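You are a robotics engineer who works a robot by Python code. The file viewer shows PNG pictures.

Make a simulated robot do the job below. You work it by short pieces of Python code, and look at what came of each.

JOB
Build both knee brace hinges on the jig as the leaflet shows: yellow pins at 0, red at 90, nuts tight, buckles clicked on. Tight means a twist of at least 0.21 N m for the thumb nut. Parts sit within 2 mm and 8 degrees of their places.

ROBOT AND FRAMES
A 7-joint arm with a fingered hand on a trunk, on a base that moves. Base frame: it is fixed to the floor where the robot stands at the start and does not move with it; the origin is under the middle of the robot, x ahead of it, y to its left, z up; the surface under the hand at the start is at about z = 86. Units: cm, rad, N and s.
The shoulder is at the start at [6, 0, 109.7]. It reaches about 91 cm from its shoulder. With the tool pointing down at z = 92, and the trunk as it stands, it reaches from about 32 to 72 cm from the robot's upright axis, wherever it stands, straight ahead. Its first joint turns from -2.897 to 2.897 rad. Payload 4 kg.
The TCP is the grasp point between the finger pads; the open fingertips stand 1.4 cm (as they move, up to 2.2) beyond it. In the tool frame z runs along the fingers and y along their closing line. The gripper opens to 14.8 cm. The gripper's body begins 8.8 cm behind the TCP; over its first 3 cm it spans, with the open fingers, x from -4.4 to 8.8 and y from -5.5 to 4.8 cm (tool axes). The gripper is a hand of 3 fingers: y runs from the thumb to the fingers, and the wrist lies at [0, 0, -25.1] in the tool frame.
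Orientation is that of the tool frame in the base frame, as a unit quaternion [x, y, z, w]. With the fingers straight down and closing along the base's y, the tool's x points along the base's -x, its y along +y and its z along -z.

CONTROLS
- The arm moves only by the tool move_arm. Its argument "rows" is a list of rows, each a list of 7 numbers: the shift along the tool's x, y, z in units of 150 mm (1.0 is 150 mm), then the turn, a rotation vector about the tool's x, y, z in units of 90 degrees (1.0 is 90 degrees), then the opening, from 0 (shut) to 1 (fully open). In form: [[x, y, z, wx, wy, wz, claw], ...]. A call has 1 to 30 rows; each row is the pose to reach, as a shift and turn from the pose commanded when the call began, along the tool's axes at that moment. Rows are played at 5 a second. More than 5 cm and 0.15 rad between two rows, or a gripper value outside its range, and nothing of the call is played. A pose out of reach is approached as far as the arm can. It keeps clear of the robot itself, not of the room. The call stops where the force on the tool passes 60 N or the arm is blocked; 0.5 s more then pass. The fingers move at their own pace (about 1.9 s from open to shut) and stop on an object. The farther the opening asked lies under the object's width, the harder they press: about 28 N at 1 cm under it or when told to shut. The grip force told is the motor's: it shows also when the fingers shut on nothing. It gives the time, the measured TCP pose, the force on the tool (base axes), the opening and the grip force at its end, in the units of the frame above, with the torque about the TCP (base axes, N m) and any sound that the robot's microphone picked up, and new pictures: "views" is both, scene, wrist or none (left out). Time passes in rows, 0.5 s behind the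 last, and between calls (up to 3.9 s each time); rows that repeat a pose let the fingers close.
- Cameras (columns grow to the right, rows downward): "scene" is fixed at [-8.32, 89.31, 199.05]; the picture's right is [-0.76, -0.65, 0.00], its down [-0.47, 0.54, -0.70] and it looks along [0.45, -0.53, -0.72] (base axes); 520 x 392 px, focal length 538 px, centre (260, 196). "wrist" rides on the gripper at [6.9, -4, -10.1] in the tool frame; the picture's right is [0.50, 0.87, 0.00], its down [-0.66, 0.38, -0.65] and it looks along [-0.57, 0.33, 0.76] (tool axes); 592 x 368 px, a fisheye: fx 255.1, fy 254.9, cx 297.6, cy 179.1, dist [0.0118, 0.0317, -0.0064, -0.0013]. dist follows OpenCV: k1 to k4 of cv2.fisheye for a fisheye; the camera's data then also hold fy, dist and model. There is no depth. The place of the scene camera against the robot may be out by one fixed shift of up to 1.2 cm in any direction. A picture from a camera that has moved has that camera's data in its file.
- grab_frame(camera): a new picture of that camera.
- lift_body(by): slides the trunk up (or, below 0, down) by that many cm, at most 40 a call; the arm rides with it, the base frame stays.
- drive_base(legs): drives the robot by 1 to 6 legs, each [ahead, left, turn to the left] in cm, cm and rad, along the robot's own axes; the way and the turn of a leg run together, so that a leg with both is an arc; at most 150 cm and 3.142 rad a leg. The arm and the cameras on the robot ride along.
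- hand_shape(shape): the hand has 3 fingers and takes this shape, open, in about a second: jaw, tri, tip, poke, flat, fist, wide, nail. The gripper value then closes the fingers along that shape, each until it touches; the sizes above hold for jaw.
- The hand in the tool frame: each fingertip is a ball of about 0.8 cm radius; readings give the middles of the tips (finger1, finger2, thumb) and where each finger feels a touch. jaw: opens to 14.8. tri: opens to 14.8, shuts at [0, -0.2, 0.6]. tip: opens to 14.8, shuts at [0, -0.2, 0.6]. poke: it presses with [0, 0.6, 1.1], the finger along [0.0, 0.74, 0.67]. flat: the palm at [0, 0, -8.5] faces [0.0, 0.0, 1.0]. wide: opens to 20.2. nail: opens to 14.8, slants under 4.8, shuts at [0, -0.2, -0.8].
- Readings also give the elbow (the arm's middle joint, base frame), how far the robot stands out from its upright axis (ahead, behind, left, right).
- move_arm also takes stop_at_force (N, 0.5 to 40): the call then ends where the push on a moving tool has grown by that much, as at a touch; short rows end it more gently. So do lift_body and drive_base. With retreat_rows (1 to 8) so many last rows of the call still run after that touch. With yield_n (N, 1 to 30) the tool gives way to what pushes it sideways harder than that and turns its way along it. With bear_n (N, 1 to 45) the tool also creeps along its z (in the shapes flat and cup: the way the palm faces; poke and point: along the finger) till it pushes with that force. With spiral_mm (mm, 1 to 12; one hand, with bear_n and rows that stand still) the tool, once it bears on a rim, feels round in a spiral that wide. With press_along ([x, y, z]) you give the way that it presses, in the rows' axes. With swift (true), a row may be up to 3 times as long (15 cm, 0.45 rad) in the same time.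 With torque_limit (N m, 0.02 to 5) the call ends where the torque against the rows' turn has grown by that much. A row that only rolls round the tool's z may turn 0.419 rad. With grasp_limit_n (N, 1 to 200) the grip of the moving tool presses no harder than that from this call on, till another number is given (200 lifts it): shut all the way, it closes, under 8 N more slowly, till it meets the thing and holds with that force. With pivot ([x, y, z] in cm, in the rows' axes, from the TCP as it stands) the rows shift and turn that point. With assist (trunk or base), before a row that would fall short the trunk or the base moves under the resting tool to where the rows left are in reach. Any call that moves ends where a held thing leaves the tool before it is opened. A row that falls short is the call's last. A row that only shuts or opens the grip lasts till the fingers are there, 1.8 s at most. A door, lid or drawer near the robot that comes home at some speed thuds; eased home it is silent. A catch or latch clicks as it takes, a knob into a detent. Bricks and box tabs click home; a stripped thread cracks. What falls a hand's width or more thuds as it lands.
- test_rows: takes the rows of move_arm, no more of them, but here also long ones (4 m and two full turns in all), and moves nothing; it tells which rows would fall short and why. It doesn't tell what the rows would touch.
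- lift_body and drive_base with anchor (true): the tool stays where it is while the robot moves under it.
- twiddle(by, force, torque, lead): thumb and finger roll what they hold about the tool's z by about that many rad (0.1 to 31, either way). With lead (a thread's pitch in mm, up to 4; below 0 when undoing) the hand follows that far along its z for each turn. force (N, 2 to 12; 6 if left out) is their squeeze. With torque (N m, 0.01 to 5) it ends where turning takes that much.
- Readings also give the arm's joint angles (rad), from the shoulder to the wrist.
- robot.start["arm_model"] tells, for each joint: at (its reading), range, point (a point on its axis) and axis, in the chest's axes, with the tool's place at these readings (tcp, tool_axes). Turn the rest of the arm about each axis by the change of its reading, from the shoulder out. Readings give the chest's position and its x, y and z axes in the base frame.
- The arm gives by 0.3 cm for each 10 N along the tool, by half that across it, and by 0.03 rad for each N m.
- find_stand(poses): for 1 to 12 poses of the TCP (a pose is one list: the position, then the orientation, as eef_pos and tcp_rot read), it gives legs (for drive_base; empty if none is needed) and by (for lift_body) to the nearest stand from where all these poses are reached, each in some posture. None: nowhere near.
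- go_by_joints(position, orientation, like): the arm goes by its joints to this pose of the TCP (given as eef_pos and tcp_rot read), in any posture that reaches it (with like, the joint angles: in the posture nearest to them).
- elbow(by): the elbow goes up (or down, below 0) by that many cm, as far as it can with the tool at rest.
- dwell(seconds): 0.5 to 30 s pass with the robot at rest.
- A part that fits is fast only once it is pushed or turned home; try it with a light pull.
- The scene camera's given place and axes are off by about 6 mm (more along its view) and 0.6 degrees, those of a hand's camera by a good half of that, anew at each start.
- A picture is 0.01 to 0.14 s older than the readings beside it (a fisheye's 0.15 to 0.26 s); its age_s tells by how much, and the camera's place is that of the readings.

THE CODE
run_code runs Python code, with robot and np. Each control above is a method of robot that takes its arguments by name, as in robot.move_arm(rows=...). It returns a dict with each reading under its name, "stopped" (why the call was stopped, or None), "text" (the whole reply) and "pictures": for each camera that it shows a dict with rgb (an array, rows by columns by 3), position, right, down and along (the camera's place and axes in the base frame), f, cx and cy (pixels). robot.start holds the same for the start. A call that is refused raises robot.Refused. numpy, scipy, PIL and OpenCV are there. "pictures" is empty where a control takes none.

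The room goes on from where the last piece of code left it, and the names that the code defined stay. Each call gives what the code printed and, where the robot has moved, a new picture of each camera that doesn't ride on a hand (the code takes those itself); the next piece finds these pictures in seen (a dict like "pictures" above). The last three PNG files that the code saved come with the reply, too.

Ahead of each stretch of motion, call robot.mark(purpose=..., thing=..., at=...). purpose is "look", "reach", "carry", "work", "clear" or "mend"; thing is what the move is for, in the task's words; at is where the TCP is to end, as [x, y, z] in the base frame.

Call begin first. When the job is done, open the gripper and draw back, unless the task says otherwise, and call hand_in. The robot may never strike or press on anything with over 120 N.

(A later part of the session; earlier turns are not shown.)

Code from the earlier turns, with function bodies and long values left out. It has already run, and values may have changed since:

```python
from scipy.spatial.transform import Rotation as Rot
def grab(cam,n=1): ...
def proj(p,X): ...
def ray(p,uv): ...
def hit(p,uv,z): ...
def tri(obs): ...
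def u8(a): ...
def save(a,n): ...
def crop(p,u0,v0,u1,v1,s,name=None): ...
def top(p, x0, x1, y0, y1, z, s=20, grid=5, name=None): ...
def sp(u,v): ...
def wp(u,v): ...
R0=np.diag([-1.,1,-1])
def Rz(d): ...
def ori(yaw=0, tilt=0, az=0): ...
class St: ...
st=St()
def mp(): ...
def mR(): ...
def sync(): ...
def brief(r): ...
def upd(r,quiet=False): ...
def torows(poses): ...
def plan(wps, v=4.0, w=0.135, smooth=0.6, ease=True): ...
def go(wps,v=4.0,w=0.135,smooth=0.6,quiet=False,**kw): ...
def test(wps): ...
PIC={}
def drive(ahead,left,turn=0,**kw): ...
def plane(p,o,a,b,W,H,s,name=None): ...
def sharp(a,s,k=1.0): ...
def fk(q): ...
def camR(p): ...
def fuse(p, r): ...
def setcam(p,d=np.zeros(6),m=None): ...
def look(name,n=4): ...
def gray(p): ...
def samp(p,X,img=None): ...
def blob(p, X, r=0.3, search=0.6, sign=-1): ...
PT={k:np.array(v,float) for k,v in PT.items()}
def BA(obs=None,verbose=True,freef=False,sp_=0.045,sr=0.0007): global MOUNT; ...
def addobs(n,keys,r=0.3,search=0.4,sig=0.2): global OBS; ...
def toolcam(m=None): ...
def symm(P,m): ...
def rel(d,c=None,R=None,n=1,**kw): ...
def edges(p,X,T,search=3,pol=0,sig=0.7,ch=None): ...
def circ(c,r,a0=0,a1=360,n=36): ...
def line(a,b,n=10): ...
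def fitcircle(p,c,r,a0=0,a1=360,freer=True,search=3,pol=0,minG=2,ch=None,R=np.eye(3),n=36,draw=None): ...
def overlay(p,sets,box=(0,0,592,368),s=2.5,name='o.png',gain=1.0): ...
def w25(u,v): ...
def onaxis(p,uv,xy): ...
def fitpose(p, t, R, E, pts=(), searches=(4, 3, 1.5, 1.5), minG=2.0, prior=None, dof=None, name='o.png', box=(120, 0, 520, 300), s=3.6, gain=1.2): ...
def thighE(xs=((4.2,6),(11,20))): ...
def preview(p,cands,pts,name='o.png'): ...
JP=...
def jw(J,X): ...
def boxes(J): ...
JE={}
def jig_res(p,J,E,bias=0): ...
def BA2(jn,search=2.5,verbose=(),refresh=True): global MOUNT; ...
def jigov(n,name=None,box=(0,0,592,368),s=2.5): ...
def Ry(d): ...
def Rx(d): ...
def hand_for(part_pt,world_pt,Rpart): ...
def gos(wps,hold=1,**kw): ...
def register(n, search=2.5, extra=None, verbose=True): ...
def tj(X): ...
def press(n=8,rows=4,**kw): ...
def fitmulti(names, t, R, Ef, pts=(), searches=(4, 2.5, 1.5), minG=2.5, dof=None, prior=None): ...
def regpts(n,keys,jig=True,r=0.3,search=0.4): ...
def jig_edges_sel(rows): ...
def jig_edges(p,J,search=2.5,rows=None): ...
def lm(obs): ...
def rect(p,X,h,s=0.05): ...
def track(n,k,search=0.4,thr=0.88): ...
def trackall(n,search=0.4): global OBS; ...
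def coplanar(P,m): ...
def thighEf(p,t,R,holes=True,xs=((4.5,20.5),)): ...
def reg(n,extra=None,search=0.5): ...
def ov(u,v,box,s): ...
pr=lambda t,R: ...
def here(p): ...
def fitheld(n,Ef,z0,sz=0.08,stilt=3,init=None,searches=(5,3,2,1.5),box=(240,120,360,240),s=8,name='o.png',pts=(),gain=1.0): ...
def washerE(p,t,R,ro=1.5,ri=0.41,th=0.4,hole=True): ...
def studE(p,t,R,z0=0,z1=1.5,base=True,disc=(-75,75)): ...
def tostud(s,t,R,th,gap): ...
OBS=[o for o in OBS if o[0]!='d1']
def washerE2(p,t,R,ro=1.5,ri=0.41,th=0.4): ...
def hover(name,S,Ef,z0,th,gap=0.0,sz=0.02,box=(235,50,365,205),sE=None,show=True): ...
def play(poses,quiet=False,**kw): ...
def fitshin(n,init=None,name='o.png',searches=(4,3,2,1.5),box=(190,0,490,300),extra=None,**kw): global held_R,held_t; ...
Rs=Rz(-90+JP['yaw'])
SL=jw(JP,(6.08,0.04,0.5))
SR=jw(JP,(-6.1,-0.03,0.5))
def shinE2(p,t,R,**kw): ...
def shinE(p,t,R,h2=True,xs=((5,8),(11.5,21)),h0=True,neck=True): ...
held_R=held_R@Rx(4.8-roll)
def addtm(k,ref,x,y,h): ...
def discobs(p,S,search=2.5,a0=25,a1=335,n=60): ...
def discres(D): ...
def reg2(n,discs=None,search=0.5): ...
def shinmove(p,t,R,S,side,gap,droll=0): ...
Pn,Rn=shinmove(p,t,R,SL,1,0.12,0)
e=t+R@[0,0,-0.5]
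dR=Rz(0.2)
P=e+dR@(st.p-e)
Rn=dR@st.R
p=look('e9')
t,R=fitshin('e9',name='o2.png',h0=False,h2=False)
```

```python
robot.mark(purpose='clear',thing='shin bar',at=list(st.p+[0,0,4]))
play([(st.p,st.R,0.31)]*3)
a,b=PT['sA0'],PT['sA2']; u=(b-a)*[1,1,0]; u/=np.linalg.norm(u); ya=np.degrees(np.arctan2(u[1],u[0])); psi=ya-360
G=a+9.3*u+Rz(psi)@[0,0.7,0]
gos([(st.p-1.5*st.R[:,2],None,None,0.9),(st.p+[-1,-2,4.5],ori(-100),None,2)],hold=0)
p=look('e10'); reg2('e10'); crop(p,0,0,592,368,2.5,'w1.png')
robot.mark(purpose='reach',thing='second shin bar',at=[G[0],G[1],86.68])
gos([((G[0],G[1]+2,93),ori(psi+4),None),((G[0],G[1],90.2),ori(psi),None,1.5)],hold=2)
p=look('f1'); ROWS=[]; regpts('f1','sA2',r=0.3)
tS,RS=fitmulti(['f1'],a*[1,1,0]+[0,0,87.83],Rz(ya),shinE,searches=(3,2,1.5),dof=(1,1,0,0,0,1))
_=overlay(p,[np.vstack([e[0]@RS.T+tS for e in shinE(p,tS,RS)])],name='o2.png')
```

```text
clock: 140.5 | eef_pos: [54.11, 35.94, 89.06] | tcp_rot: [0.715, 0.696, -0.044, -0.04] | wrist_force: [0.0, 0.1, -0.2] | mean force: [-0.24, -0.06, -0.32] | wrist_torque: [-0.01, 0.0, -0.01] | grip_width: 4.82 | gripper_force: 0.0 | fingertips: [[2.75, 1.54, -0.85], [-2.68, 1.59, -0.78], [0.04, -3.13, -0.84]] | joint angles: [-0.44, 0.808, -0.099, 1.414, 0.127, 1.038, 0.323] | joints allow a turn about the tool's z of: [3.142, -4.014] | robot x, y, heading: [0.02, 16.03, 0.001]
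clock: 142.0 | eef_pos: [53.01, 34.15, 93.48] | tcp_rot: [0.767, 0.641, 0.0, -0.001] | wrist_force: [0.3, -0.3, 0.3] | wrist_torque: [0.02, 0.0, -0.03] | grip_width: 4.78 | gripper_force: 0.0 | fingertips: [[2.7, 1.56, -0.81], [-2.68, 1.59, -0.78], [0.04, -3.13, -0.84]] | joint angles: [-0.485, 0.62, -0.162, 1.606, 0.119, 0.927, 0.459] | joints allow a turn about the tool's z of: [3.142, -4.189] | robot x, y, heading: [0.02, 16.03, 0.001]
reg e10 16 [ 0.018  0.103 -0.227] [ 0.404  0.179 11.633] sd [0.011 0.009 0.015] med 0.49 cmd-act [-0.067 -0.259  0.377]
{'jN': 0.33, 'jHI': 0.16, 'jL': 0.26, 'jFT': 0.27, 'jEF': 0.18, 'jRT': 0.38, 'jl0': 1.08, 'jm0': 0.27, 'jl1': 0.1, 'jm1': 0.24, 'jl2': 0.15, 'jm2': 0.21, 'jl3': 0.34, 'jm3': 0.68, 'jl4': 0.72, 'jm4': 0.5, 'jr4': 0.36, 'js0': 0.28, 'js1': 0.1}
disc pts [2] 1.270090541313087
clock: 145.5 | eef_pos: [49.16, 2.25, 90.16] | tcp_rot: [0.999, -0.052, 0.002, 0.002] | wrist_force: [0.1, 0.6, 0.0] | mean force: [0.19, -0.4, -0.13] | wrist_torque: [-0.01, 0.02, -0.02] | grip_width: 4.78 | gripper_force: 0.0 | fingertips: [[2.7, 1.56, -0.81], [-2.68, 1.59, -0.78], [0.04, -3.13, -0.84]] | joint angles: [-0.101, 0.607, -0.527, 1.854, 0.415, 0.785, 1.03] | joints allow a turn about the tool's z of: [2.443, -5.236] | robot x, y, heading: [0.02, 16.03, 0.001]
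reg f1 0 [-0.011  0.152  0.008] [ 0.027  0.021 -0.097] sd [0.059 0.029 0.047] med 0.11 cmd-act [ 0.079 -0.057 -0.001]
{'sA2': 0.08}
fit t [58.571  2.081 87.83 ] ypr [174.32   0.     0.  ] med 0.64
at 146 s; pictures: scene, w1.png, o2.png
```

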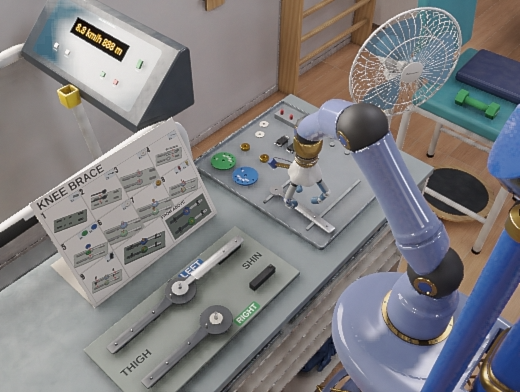

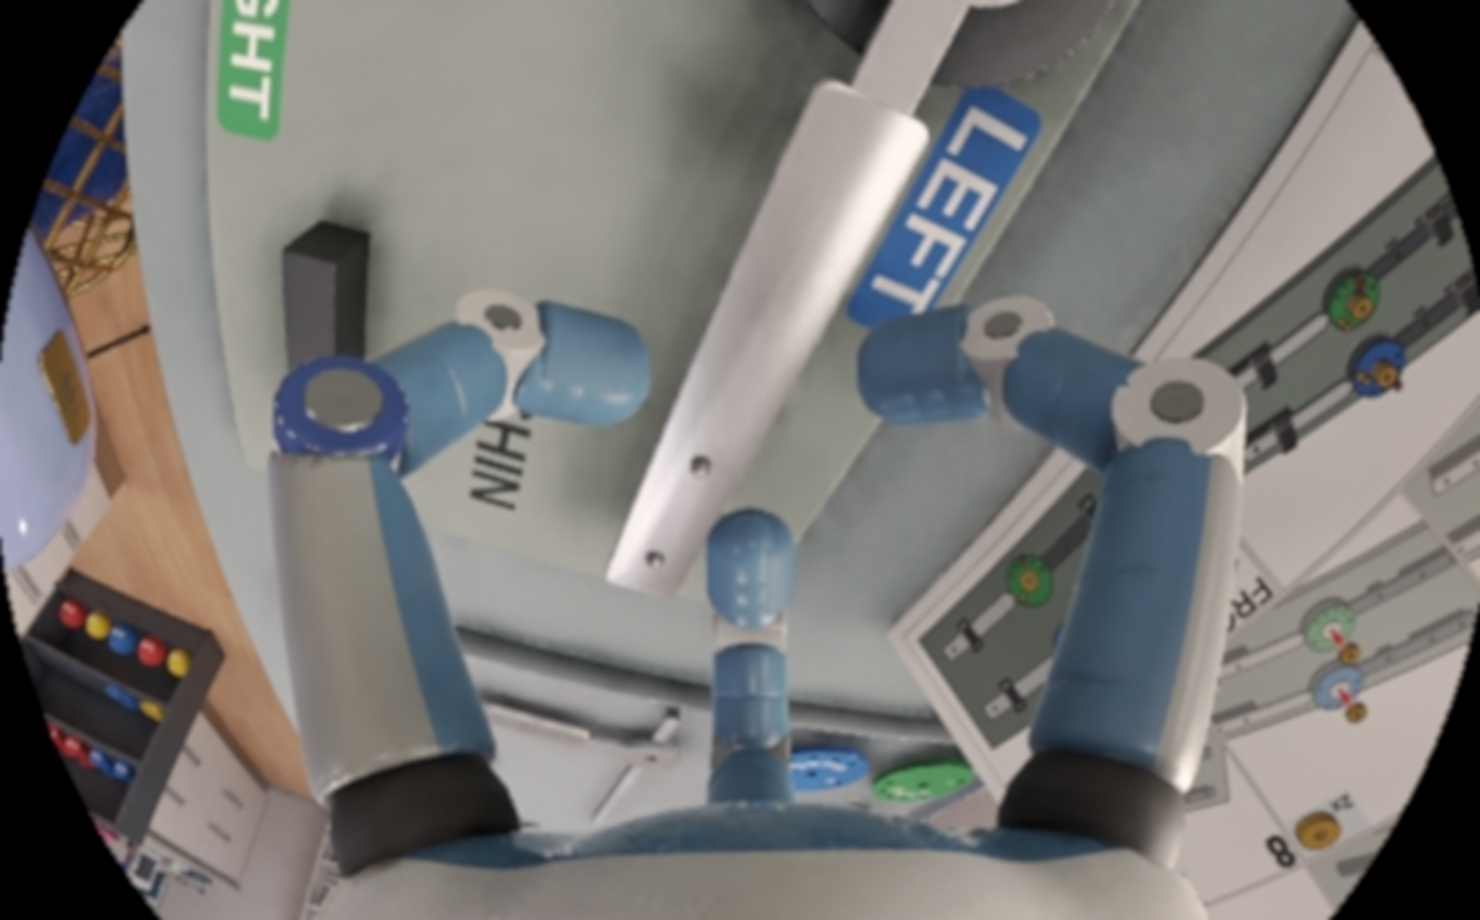

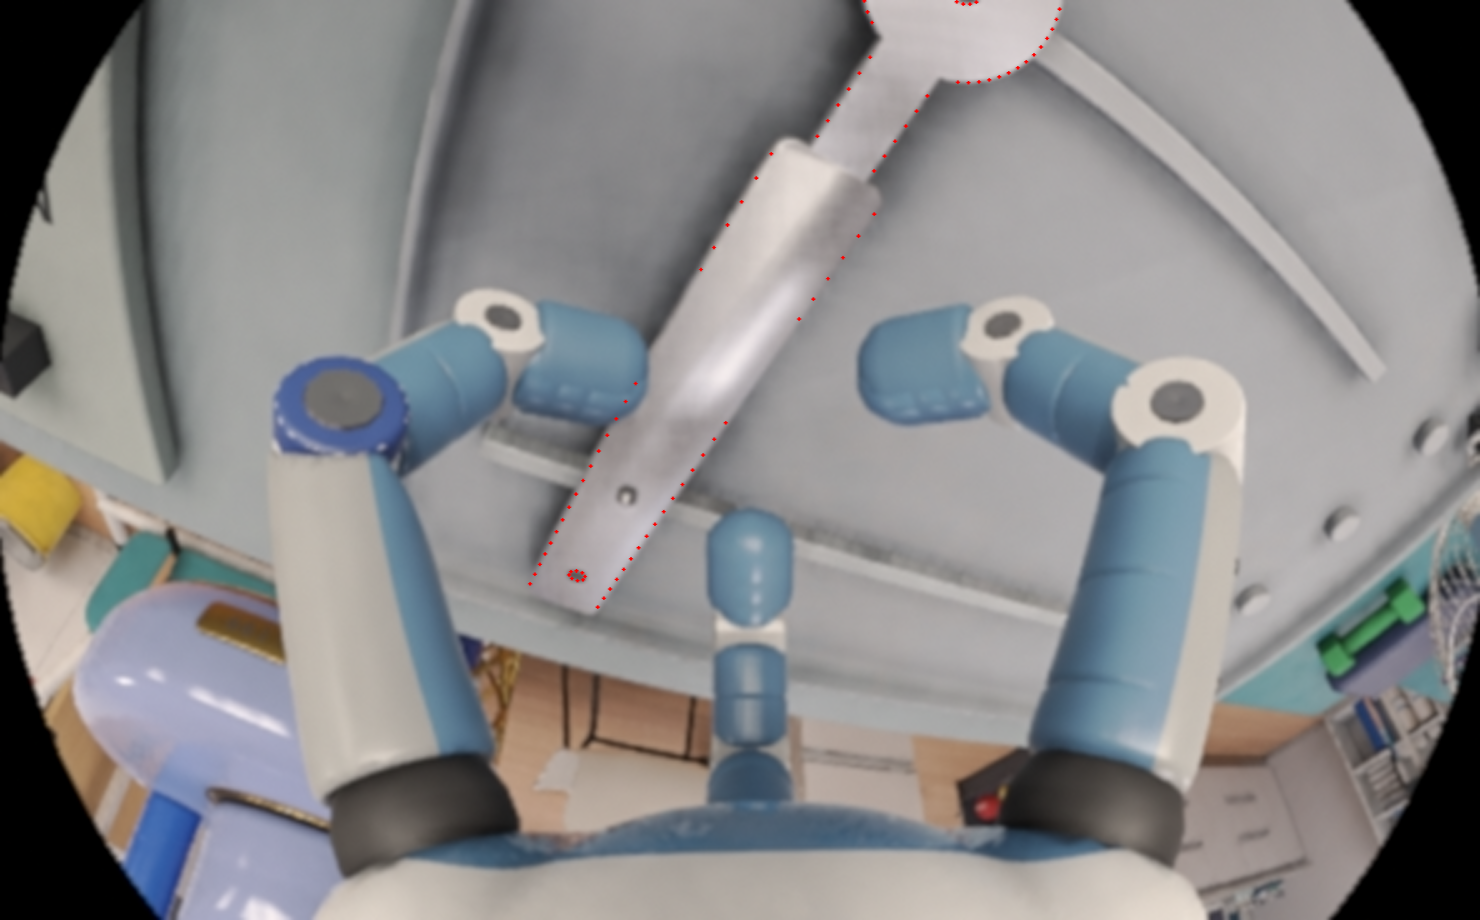

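```python
def drop(*ns):
    global OBS
    OBS=[o for o in OBS if o[0] not in ns]
    for n in ns: JE.pop(n,None)
drop('e10','d1')
G=tS+RS@[9.25,0.7,0]; off=(st.p-p['P'])*0.5; print(G,off)
go([((G[0]+off[0],G[1]+off[1],88.6),None,None,0.8),((G[0]+off[0],G[1]+off[1],86.68),None,None,0.5)],smooth=0.4,stop_at_force=3)
p2=look('f2')
play([(st.p,st.R,0.0)]*9,grasp_limit_n=13)
p3=look('f3')
if st.r['gripper_force']>9:
    robot.mark(purpose='carry',thing='second shin bar to the RIGHT row',at=[42,36,92])
    gos([(st.p+[0,0,1],None,None,0.6),(st.p+[0,0.5,4],None,None,1.5)],hold=0)
    p=look('f4'); t,R=fitshin('f4',(tS+(p['P']-p3['P'])+[0,0,0.2],RS@Rx(5)))
    save(np.hstack([crop(PIC[n],395,0,440,22,11) for n in('e2','f2','e4','f4')]),'c.png')
```

```text
[49.297  2.3   87.83 ] [ 0.04  -0.029 -0.001]
clock: 147.4 | eef_pos: [49.29, 2.27, 86.68] | tcp_rot: [0.999, -0.051, 0.002, 0.002] | wrist_force: [0.0, -0.1, -0.3] | wrist_torque: [-0.01, 0.0, -0.01] | grip_width: 4.78 | gripper_force: 0.1 | fingertips: [[2.7, 1.56, -0.81], [-2.68, 1.59, -0.78], [0.04, -3.13, -0.84]] | joint angles: [-0.072, 0.677, -0.483, 1.861, 0.459, 0.712, 0.998] | joints allow a turn about the tool's z of: [2.443, -5.236] | robot x, y, heading: [0.02, 16.03, 0.001]
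clock: 149.8 | eef_pos: [49.28, 2.26, 86.71] | tcp_rot: [0.999, -0.051, 0.002, 0.001] | wrist_force: [-0.7, -0.8, 0.0] | mean force: [-0.09, -0.23, 0.21] | wrist_torque: [0.03, 0.02, 0.0] | grip_width: 2.56 | gripper_force: 12.6 | fingertips: [[1.02, 1.13, -1.22], [-1.05, 0.94, -1.1], [-0.04, -2.62, -0.81]] | touch: [[1.16, 0.54, -1.15], [-1.05, 0.5, -1.01], [0.02, -2.08, -0.8]] | joint angles: [-0.07, 0.675, -0.483, 1.861, 0.461, 0.712, 0.998] | joints allow a turn about the tool's z of: [2.443, -5.236] | robot x, y, heading: [0.02, 16.03, 0.001]
clock: 151.4 | eef_pos: [49.17, 2.89, 90.74] | tcp_rot: [0.999, -0.051, 0.002, 0.002] | wrist_force: [0.6, -0.4, -0.3] | wrist_torque: [0.0, 0.01, -0.03] | grip_width: 2.45 | gripper_force: 12.8 | fingertips: [[1.02, 1.13, -1.22], [-1.05, 0.94, -1.1], [-0.02, -2.54, -0.67]] | touch: [[1.1, 0.44, -1.07], [-1.18, 0.49, -1.03], [0.02, -2.07, -0.81]] | joint angles: [-0.119, 0.597, -0.531, 1.854, 0.407, 0.794, 1.049] | joints allow a turn about the tool's z of: [2.443, -5.236] | robot x, y, heading: [0.02, 16.03, 0.001]
fit t [58.646  2.646 91.984] ypr [174.049   0.929  10.031] med 0.52
grip pt in tool [ 0.091 -0.801 -1.19 ] eye [ 9.39  -0.792 -1.297]
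at 151 s; pictures: scene, o.png, c.png
```

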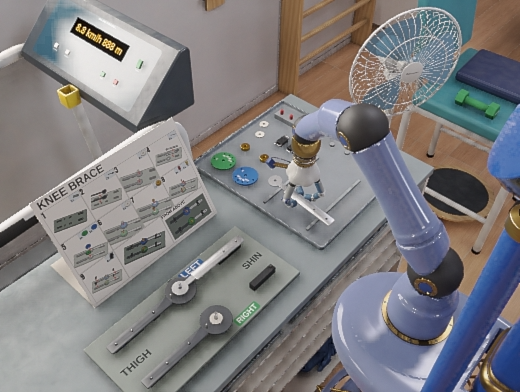

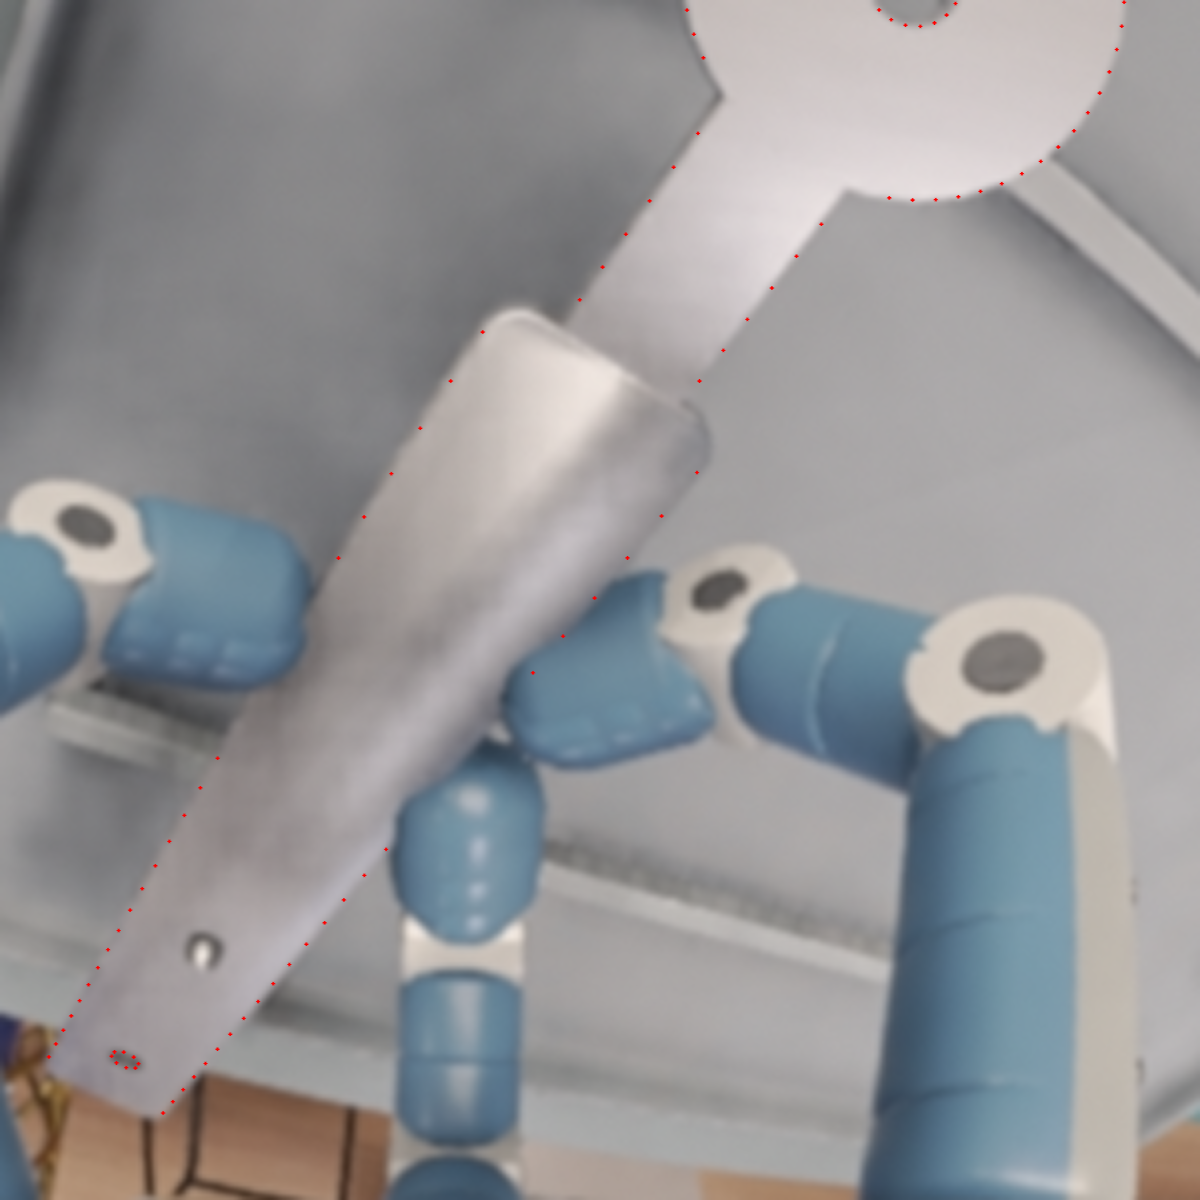

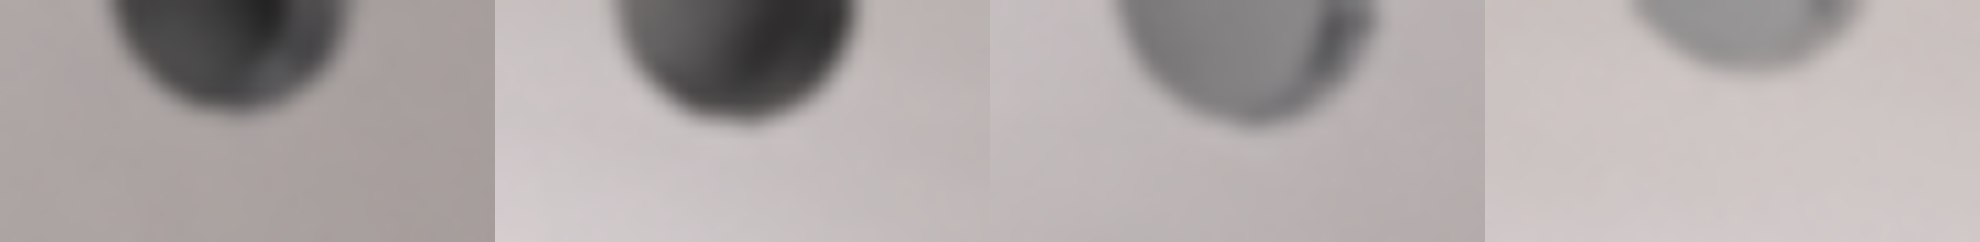

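```python
held_R=held_R@Rx(-1.0)
Ph,Rh=hand_for((0,0,-0.5),SR+[0,0,2.8+0.55],Rs); print(Ph,Rot.from_matrix(Rh@R0.T).as_euler('ZYX',degrees=True))
robot.mark(purpose='carry',thing='second shin bar to the RIGHT row',at=list(Ph))
gos([((47.5,9,94.5),ori(psi+20),None),(Ph+[0.3,-3,2],Rz(-4)@Rh,None),(Ph+[0,0,0.8],Rh,None,1.5),(Ph,Rh,None,0.5)],v=3.4,hold=2)
p=look('f5'); ROWS=[]; D=reg2('f5'); crop(p,0,0,592,368,2.5,'w.png')
t,R=fitshin('f5',name=None)
for X in[(0,0,-0.5),(19.5,0,-0.5)]: print(X,tj(t+R@X))
_=overlay(p,[circ(SR+[0,0,2.8],0.35)[0],circ(SR+[0,0,0.4],1.5)[0],circ(SR,3.82,n=80)[0],circ((0,0,-0.5),0.43)[0]@R.T+t],(300,0,480,90),8)
```

```text
[41.775 36.037 91.972] [-91.222  -0.638  -8.842]
clock: 155.3 | eef_pos: [41.85, 36.1, 91.75] | tcp_rot: [0.713, 0.697, -0.056, -0.049] | wrist_force: [0.8, -0.7, -0.2] | mean force: [0.33, 0.53, -0.98] | wrist_torque: [0.01, -0.04, -0.02] | grip_width: 2.43 | gripper_force: 12.7 | fingertips: [[1.02, 1.13, -1.22], [-1.02, 1.04, -1.12], [-0.02, -2.54, -0.67]] | touch: [[1.06, 0.41, -1.12], [-0.95, 0.36, -0.98], [-0.03, -2.14, -0.85]] | joint angles: [-0.559, 0.508, -0.101, 1.874, 0.138, 0.904, 0.396] | joints allow a turn about the tool's z of: [3.316, -4.363] | robot x, y, heading: [0.02, 16.03, 0.001]
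reg f5 0 [-0.122 -0.021  0.036] [-0.687  0.224  0.762] sd [0.009 0.012 0.02 ] med 0.56 cmd-act [ 0.099 -0.145  0.181]
{'jRG': 0.18, 'jRT': 0.26, 'jr1': 0.26, 'jr2': 0.27, 'jr3': 0.14, 'jr4': 0.12}
disc pts [9, 22] 0.5724754644479534
fit t [41.2   45.607 93.271] ypr [-90.853   0.74    0.179] med 0.35
grip pt in tool [ 0.097 -0.812 -1.254] eye [ 9.393 -0.9   -1.485]
(0, 0, -0.5) [-6.295  0.126  3.85 ]
(19.5, 0, -0.5) [ -6.117 -19.371   3.598]
at 155 s; pictures: scene, w.png, o.png
```

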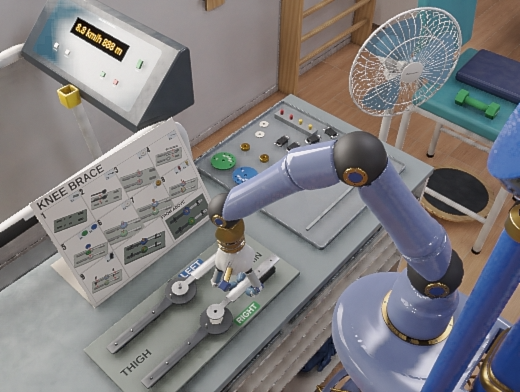

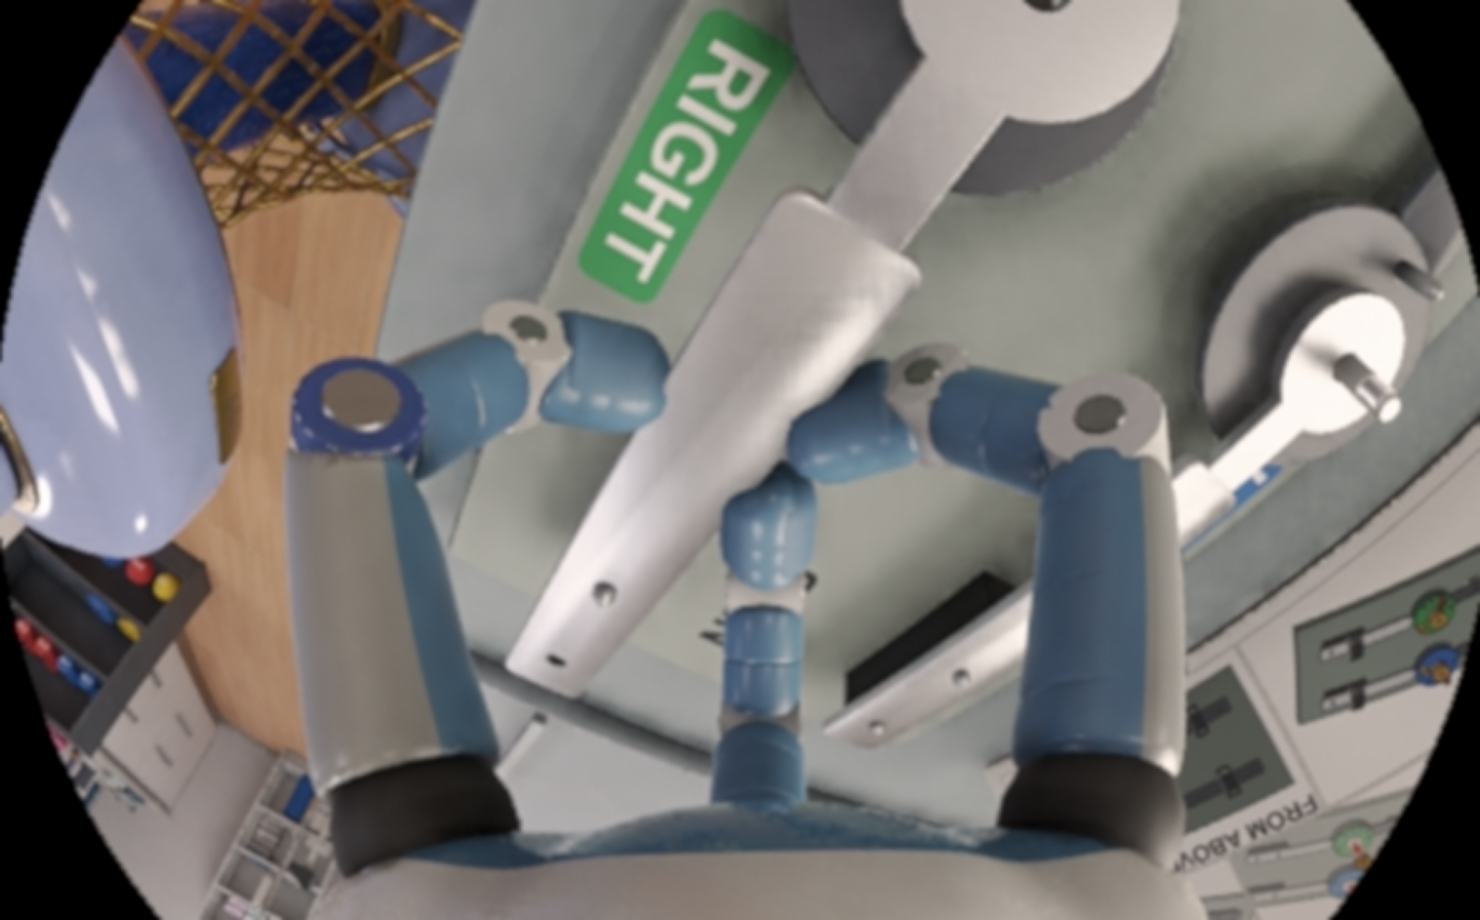

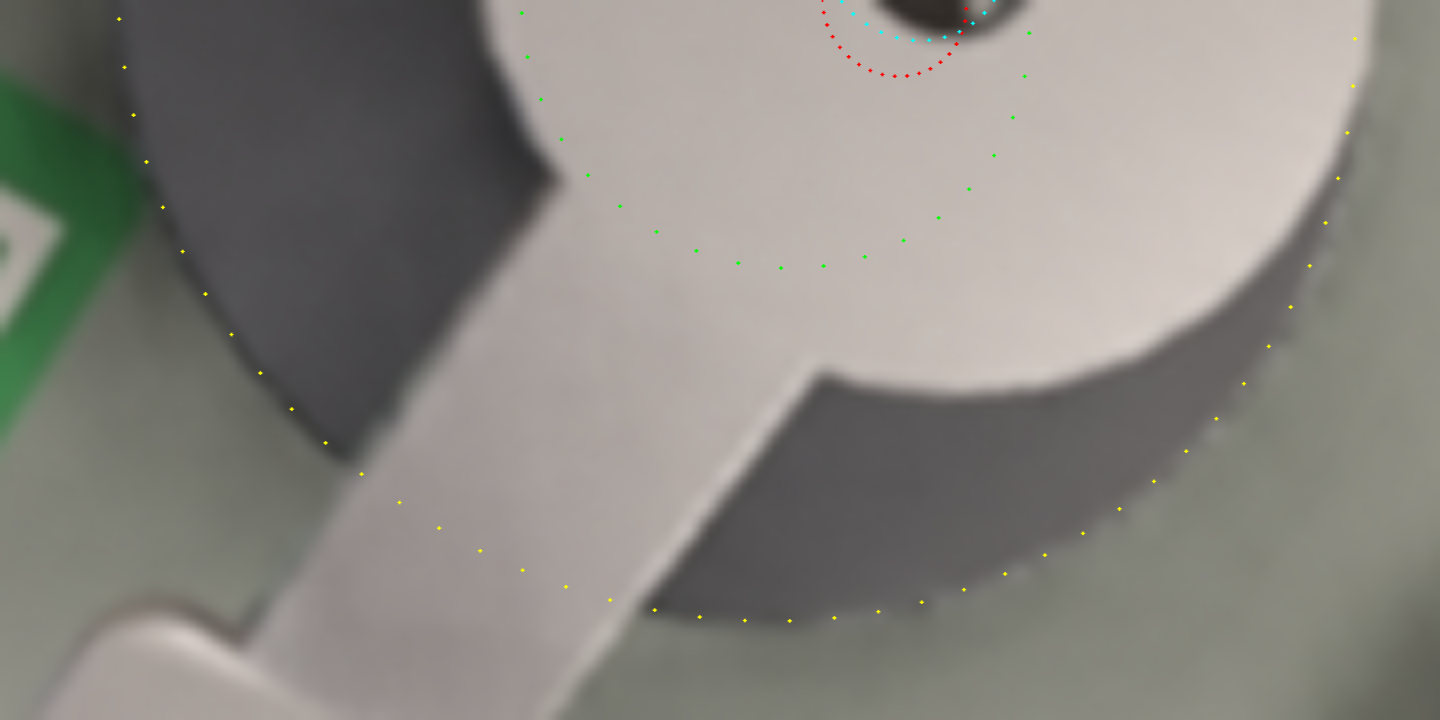

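```python
import inspect
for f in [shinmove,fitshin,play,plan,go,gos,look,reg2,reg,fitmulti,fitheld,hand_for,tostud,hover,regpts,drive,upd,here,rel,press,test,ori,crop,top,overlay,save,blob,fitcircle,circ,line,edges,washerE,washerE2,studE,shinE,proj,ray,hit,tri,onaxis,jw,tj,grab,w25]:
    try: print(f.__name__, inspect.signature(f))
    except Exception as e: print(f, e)
print(st.p, st.c); print(t, R)
Pn,Rn=shinmove(p,t,R,SR,-1,0.2); print(Pn, Pn-st.p)
print(PT)
print(list(PIC.keys()))
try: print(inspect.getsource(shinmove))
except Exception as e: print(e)
```

```text
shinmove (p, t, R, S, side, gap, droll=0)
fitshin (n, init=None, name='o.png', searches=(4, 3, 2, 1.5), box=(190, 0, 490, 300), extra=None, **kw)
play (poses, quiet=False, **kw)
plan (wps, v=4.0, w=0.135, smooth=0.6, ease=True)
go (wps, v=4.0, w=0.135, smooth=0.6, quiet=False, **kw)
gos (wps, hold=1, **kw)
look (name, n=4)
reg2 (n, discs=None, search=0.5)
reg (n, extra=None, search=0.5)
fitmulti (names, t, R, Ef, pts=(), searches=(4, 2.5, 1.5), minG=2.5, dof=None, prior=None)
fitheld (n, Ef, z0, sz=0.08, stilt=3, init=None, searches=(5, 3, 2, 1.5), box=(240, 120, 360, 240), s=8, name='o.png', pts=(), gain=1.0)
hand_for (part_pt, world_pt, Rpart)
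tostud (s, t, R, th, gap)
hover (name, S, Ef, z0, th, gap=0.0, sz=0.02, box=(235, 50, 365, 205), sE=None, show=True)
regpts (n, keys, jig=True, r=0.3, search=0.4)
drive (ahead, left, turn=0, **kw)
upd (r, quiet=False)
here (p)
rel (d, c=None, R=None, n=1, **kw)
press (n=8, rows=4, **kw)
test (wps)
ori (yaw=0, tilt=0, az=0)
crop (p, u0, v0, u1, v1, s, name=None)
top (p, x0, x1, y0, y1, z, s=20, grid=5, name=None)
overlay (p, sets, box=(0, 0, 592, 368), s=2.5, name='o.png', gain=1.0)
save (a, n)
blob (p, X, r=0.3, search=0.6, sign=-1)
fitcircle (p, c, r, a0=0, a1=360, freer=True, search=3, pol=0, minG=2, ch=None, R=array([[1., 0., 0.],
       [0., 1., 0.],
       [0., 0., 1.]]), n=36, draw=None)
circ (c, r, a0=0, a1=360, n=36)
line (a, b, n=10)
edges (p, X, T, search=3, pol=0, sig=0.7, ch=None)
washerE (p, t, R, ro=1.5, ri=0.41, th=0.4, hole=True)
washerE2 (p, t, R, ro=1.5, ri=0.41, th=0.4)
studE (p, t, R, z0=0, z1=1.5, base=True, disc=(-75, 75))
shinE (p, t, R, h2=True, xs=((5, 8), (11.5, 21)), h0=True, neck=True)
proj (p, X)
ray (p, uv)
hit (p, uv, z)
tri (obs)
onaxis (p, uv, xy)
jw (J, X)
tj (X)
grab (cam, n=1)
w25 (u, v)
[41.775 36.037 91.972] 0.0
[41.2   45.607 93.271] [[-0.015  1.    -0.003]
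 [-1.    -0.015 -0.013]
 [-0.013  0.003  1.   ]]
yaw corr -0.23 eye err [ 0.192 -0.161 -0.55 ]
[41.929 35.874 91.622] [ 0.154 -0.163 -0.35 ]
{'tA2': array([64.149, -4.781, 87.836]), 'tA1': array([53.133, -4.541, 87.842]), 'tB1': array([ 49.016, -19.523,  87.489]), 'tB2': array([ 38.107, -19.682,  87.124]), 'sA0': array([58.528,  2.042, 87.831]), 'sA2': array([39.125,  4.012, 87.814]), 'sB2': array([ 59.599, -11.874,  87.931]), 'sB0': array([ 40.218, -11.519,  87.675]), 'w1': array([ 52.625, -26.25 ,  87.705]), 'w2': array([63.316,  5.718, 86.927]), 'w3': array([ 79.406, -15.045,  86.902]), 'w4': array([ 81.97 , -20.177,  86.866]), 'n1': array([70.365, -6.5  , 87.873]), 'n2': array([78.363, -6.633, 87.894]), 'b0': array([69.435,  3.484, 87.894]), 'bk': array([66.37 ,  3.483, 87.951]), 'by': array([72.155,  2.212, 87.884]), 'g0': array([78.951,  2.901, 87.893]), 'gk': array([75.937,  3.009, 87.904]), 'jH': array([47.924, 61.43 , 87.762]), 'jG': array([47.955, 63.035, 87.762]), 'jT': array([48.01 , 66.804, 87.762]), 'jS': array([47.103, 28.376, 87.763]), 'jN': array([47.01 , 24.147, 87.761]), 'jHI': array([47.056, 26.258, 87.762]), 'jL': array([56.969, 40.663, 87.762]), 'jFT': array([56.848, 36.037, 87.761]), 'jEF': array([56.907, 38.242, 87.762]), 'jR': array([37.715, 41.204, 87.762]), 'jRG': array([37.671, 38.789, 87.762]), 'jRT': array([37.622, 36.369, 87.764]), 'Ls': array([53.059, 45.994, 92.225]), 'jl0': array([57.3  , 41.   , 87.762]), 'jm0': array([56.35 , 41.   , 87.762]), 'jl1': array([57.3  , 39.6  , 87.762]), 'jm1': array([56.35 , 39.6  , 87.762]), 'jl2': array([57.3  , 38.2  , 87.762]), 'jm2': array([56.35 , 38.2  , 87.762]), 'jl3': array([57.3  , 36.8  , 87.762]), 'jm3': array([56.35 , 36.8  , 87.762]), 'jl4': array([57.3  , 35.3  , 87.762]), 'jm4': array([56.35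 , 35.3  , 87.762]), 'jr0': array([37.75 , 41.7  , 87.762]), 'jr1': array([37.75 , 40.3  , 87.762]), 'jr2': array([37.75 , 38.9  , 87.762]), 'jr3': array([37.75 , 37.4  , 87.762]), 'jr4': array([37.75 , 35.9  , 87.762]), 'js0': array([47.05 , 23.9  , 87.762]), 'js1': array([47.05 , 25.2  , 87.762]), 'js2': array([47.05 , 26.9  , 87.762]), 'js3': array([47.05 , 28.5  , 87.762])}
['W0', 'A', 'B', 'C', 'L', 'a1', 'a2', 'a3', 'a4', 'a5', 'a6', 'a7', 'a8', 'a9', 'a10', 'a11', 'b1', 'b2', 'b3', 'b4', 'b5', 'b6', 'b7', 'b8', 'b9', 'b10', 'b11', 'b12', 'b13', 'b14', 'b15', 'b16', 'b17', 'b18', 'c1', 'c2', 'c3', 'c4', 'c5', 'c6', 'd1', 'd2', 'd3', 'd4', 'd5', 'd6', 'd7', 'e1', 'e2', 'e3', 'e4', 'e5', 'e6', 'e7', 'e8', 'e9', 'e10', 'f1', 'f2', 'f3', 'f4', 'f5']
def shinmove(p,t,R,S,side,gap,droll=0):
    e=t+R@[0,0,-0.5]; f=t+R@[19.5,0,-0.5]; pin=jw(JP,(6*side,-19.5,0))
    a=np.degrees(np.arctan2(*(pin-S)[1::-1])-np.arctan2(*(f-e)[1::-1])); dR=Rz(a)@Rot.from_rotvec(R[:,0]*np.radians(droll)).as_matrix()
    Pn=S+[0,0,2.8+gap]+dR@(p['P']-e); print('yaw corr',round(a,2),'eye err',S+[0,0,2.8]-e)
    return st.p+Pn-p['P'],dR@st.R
at 155 s; pictures: none, as the robot has not moved
```

```python
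p=look('f6'); print(p['P'], st.p-p['P'])
```

```text
[41.798 36.203 91.755] [-0.023 -0.166  0.217]
at 155 s; pictures: none, as the robot has not moved
```

```python
p=PIC['f5']
Pn,Rn=shinmove(p,t,R,SR,-1,0.2)
d=Pn-st.p; d[:2]*=0.7
robot.mark(purpose='carry',thing='second shin bar',at=list(st.p+d))
r=play([(st.p+d*0.5,Rn,0),(st.p+d,Rn,0),(st.p+d,Rn,0)],stop_at_force=3)
p=look('f7'); reg2('f7'); t,R=fitshin('f7')
print(tj(t+R@[0,0,-0.5]),tj(t+R@[19.5,0,-0.5]),tj(SR), st.p-p['P'])
```

```text
yaw corr -0.23 eye err [ 0.192 -0.161 -0.55 ]
clock: 156.1 | eef_pos: [41.88, 35.93, 91.58] | tcp_rot: [0.716, 0.694, -0.056, -0.05] | wrist_force: [0.3, -0.6, -1.5] | wrist_torque: [-0.02, -0.02, 0.03] | grip_width: 2.43 | gripper_force: 12.8 | fingertips: [[1.02, 1.13, -1.22], [-1.02, 1.04, -1.12], [-0.02, -2.54, -0.67]] | touch: [[1.08, 0.46, -1.06], [-1.01, 0.46, -0.98], [-0.02, -2.07, -0.79]] | joint angles: [-0.553, 0.511, -0.103, 1.878, 0.14, 0.897, 0.396] | joints allow a turn about the tool's z of: [3.316, -4.363] | robot x, y, heading: [0.02, 16.03, 0.001]
reg f7 0 [-0.063 -0.005 -0.027] [-0.697  0.291  0.66 ] sd [0.009 0.011 0.02 ] med 0.39 cmd-act [ 0.098 -0.03   0.081]
{'jRG': 0.16, 'jRT': 0.2, 'jr1': 0.24, 'jr2': 0.24, 'jr3': 0.12, 'jr4': 0.07}
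disc pts [8, 21] 0.5088998275218253
fit t [41.416 45.381 92.977] ypr [-91.471   0.629   0.482] med 0.31
grip pt in tool [ 0.096 -0.804 -1.229] eye [ 9.393 -0.876 -1.444]
[-6.071 -0.095  3.557] [ -6.103 -19.594   3.343] [-6.1  -0.03  0.5 ] [ 0.098 -0.03   0.081]
at 156 s; pictures: scene, o.png
```

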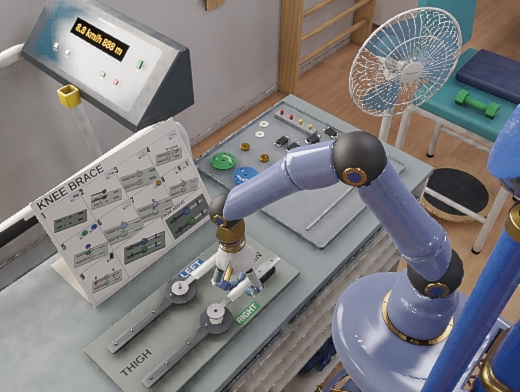

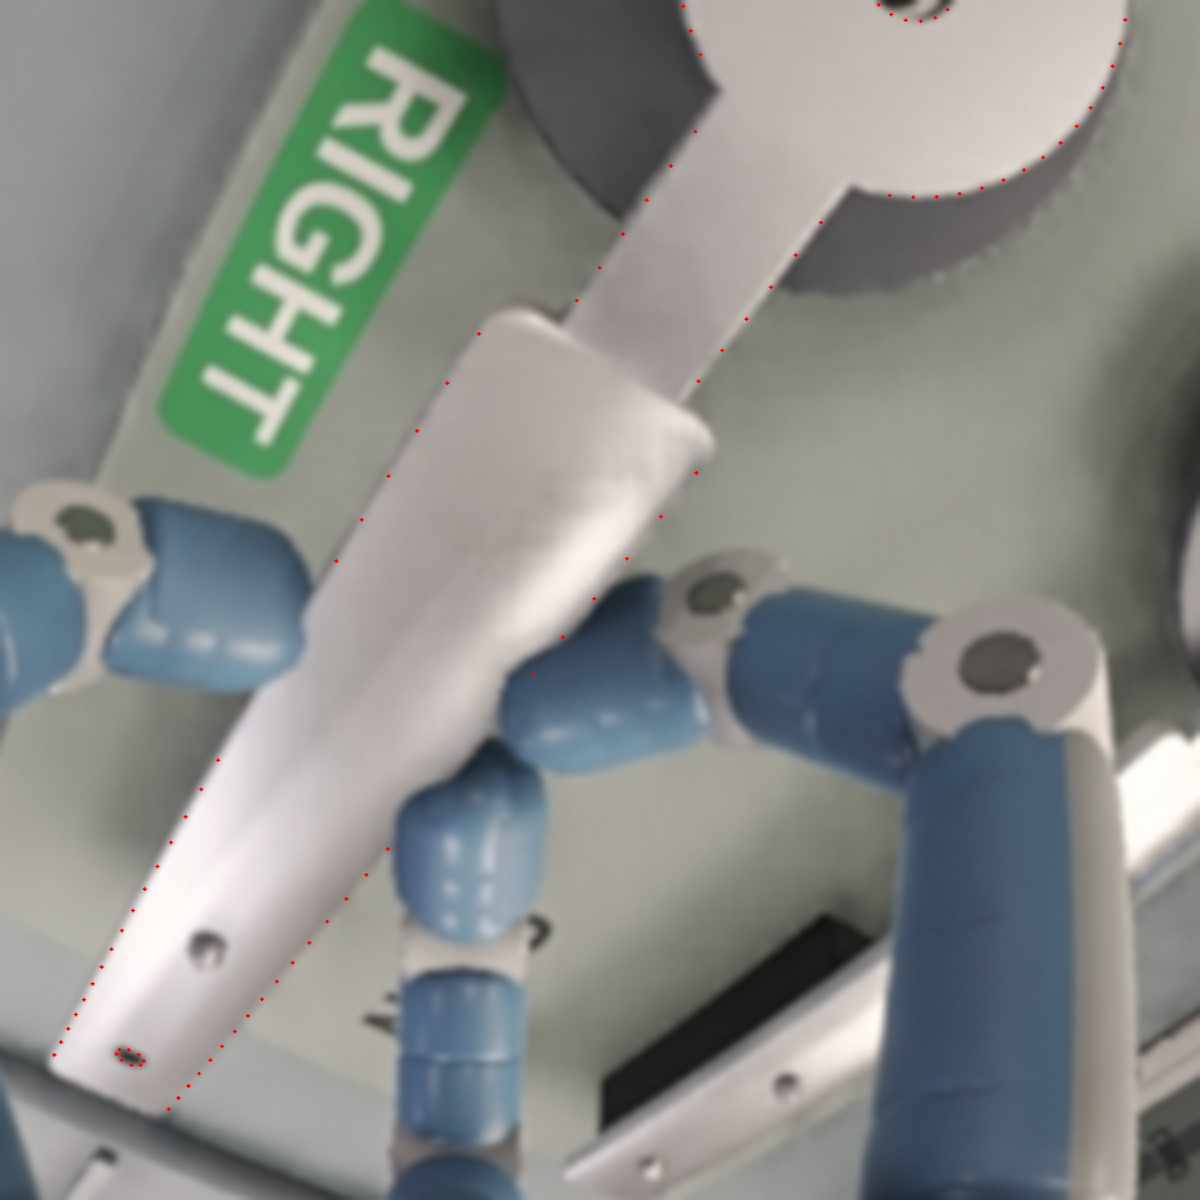

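```python
Pn,Rn=shinmove(p,t,R,SR,-1,0.26)
d=Pn-st.p; d[2]=0; d*=0.5
p0=st.p.copy()
robot.mark(purpose='carry',thing='second shin bar',at=list(p0+d+[0,0,-1.5]))
r=play([(p0+d+[0,0,-z],Rn,0) for z in (0.15,0.4,0.7,1.1,1.5,1.5)],stop_at_force=3)
print(r['stopped'])
p=look('f8'); reg2('f8'); t,R=fitshin('f8')
print(tj(t+R@[0,0,-0.5]),tj(t+R@[19.5,0,-0.5]),tj(SR), st.p-p['P'])
```

```text
yaw corr 0.39 eye err [-0.028  0.066 -0.257]
clock: 157.8 | eef_pos: [42.01, 36.01, 90.0] | tcp_rot: [0.712, 0.698, -0.057, -0.049] | wrist_force: [0.0, 1.4, -1.2] | wrist_torque: [-0.01, -0.01, -0.02] | grip_width: 2.4 | gripper_force: 13.3 | fingertips: [[1.02, 1.13, -1.22], [-1.02, 1.04, -1.12], [-0.02, -2.54, -0.67]] | touch: [[1.05, 0.42, -1.11], [-0.96, 0.4, -0.98], [-0.07, -2.14, -0.81]] | joint angles: [-0.55, 0.546, -0.098, 1.878, 0.143, 0.864, 0.384] | joints allow a turn about the tool's z of: [3.316, -4.363] | robot x, y, heading: [0.02, 16.03, 0.001]
None
reg f8 0 [-0.042 -0.026 -0.018] [-1.104  0.26   1.723] sd [0.009 0.012 0.02 ] med 0.63 cmd-act [-0.06  -0.029  0.129]
{'jRG': 0.27, 'jRT': 0.25, 'jr1': 0.27, 'jr2': 0.28, 'jr3': 0.43, 'jr4': 0.14}
disc pts [6, 20] 0.7070690466374254
fit t [41.421 45.427 91.562] ypr [-90.544   1.106   0.582] med 0.31
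grip pt in tool [ 0.11  -0.832 -1.281] eye [ 9.404 -0.96  -1.582]
[-6.066 -0.046  2.142] [ -5.782 -19.54    1.765] [-6.1  -0.03  0.5 ] [-0.06  -0.029  0.129]
at 158 s; pictures: scene, o.png
```

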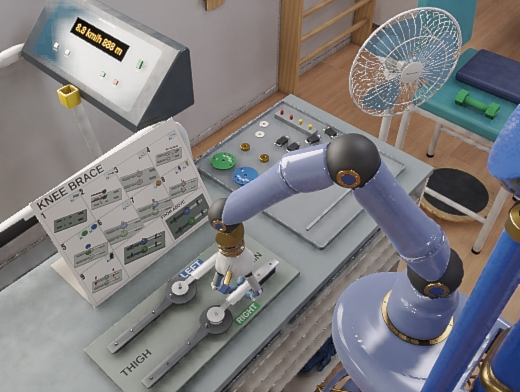

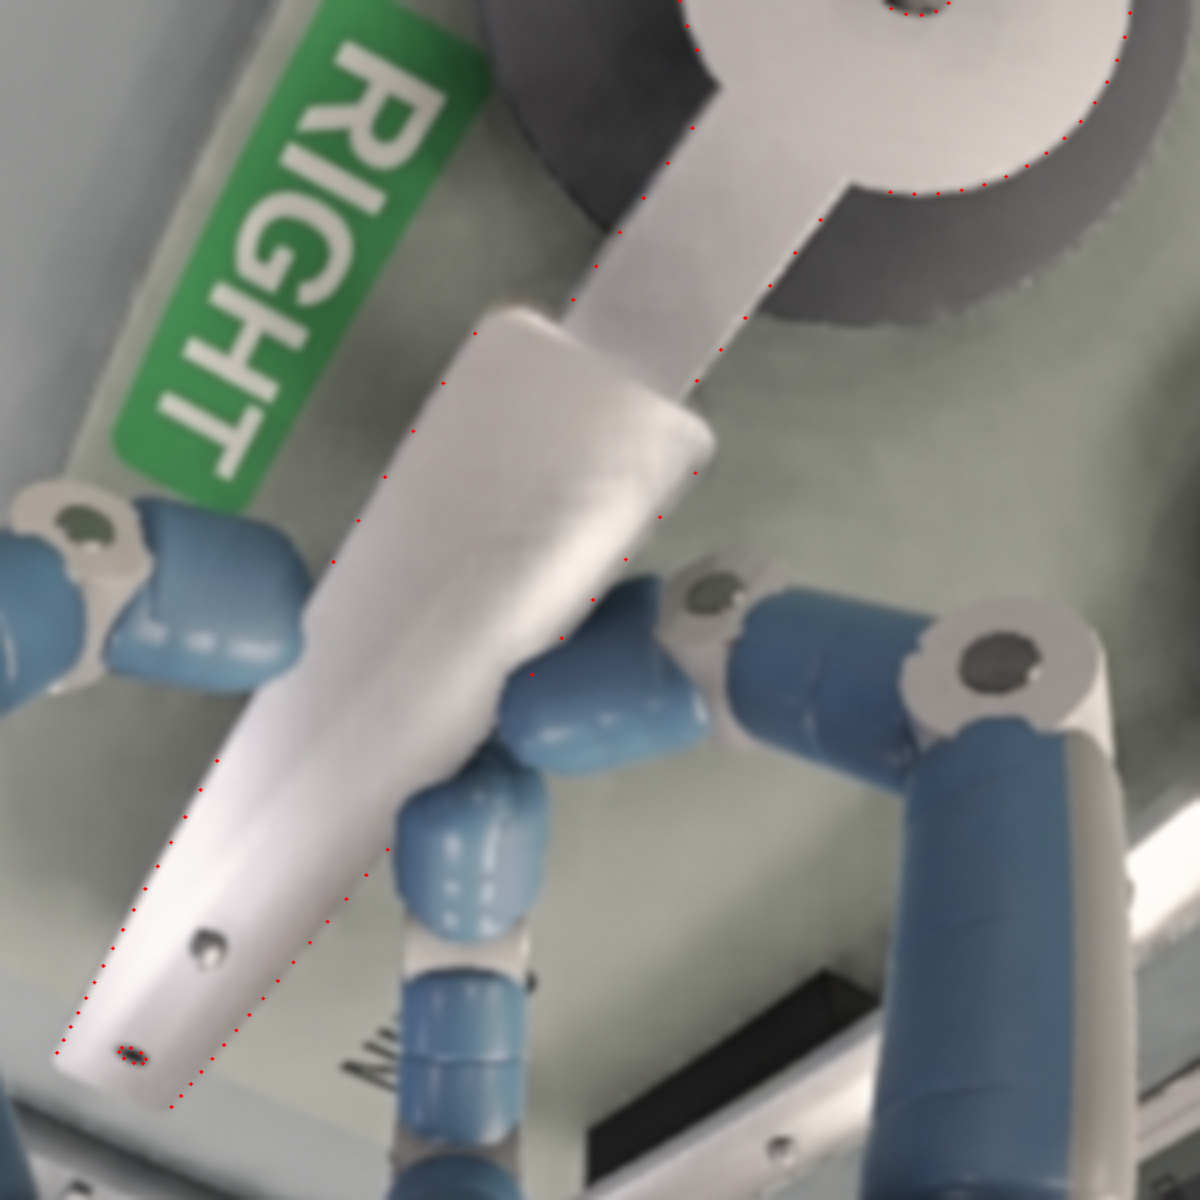

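```python
e=t+R@[0,0,-0.5]
dR=Rz(-0.6)
Pn=st.p+(e+dR@(p['P']-e)-p['P']); Rn=dR@st.R
print(Pn-st.p)
r=play([(Pn,Rn,0)]*3,stop_at_force=3)
p=look('f9'); reg2('f9'); t,R=fitshin('f9',box=(150,100,450,368))
print(tj(t+R@[0,0,-0.5]),tj(t+R@[19.5,0,-0.5]),tj(SR), st.p-p['P'])
X=hit(p,(190+650/4,1166/4),jw(JP,(6,-19.5,1.42))[2]); print(tj(hit(PIC['f7'],(190+650/4,1166/4),jw(JP,(6,-19.5,1.42))[2])))
```

```text
[-0.099 -0.005  0.   ]
clock: 158.6 | eef_pos: [41.89, 35.95, 89.92] | tcp_rot: [0.716, 0.694, -0.057, -0.049] | wrist_force: [0.1, 1.1, -1.6] | mean force: [-0.06, 1.44, -0.87] | wrist_torque: [0.02, 0.0, -0.04] | grip_width: 2.4 | gripper_force: 13.7 | fingertips: [[1.02, 1.13, -1.22], [-1.02, 1.04, -1.12], [-0.02, -2.54, -0.67]] | touch: [[1.03, 0.4, -1.14], [-1.11, 0.51, -0.99], [-0.01, -2.07, -0.79]] | joint angles: [-0.55, 0.545, -0.098, 1.881, 0.145, 0.86, 0.389] | joints allow a turn about the tool's z of: [3.316, -4.363] | robot x, y, heading: [0.02, 16.03, 0.001]
reg f9 0 [ 0.001 -0.021 -0.059] [-1.206  0.148  2.94 ] sd [0.009 0.011 0.021] med 0.68 cmd-act [-0.084 -0.019  0.238]
{'jRG': 0.22, 'jRT': 0.25, 'jr1': 0.18, 'jr2': 0.22, 'jr3': 0.48, 'jr4': 0.15}
disc pts [6, 24] 0.7676181487616721
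fit t [41.406 45.418 91.467] ypr [-90.896   1.222   0.579] med 0.36
grip pt in tool [ 0.113 -0.829 -1.276] eye [ 9.407 -0.98  -1.593]
[-6.08  -0.053  2.047] [ -5.917 -19.548   1.631] [-6.1  -0.03  0.5 ] [-0.084 -0.019  0.238]
[  6.238 -19.702   1.42 ]
at 159 s; pictures: scene, o.png
```

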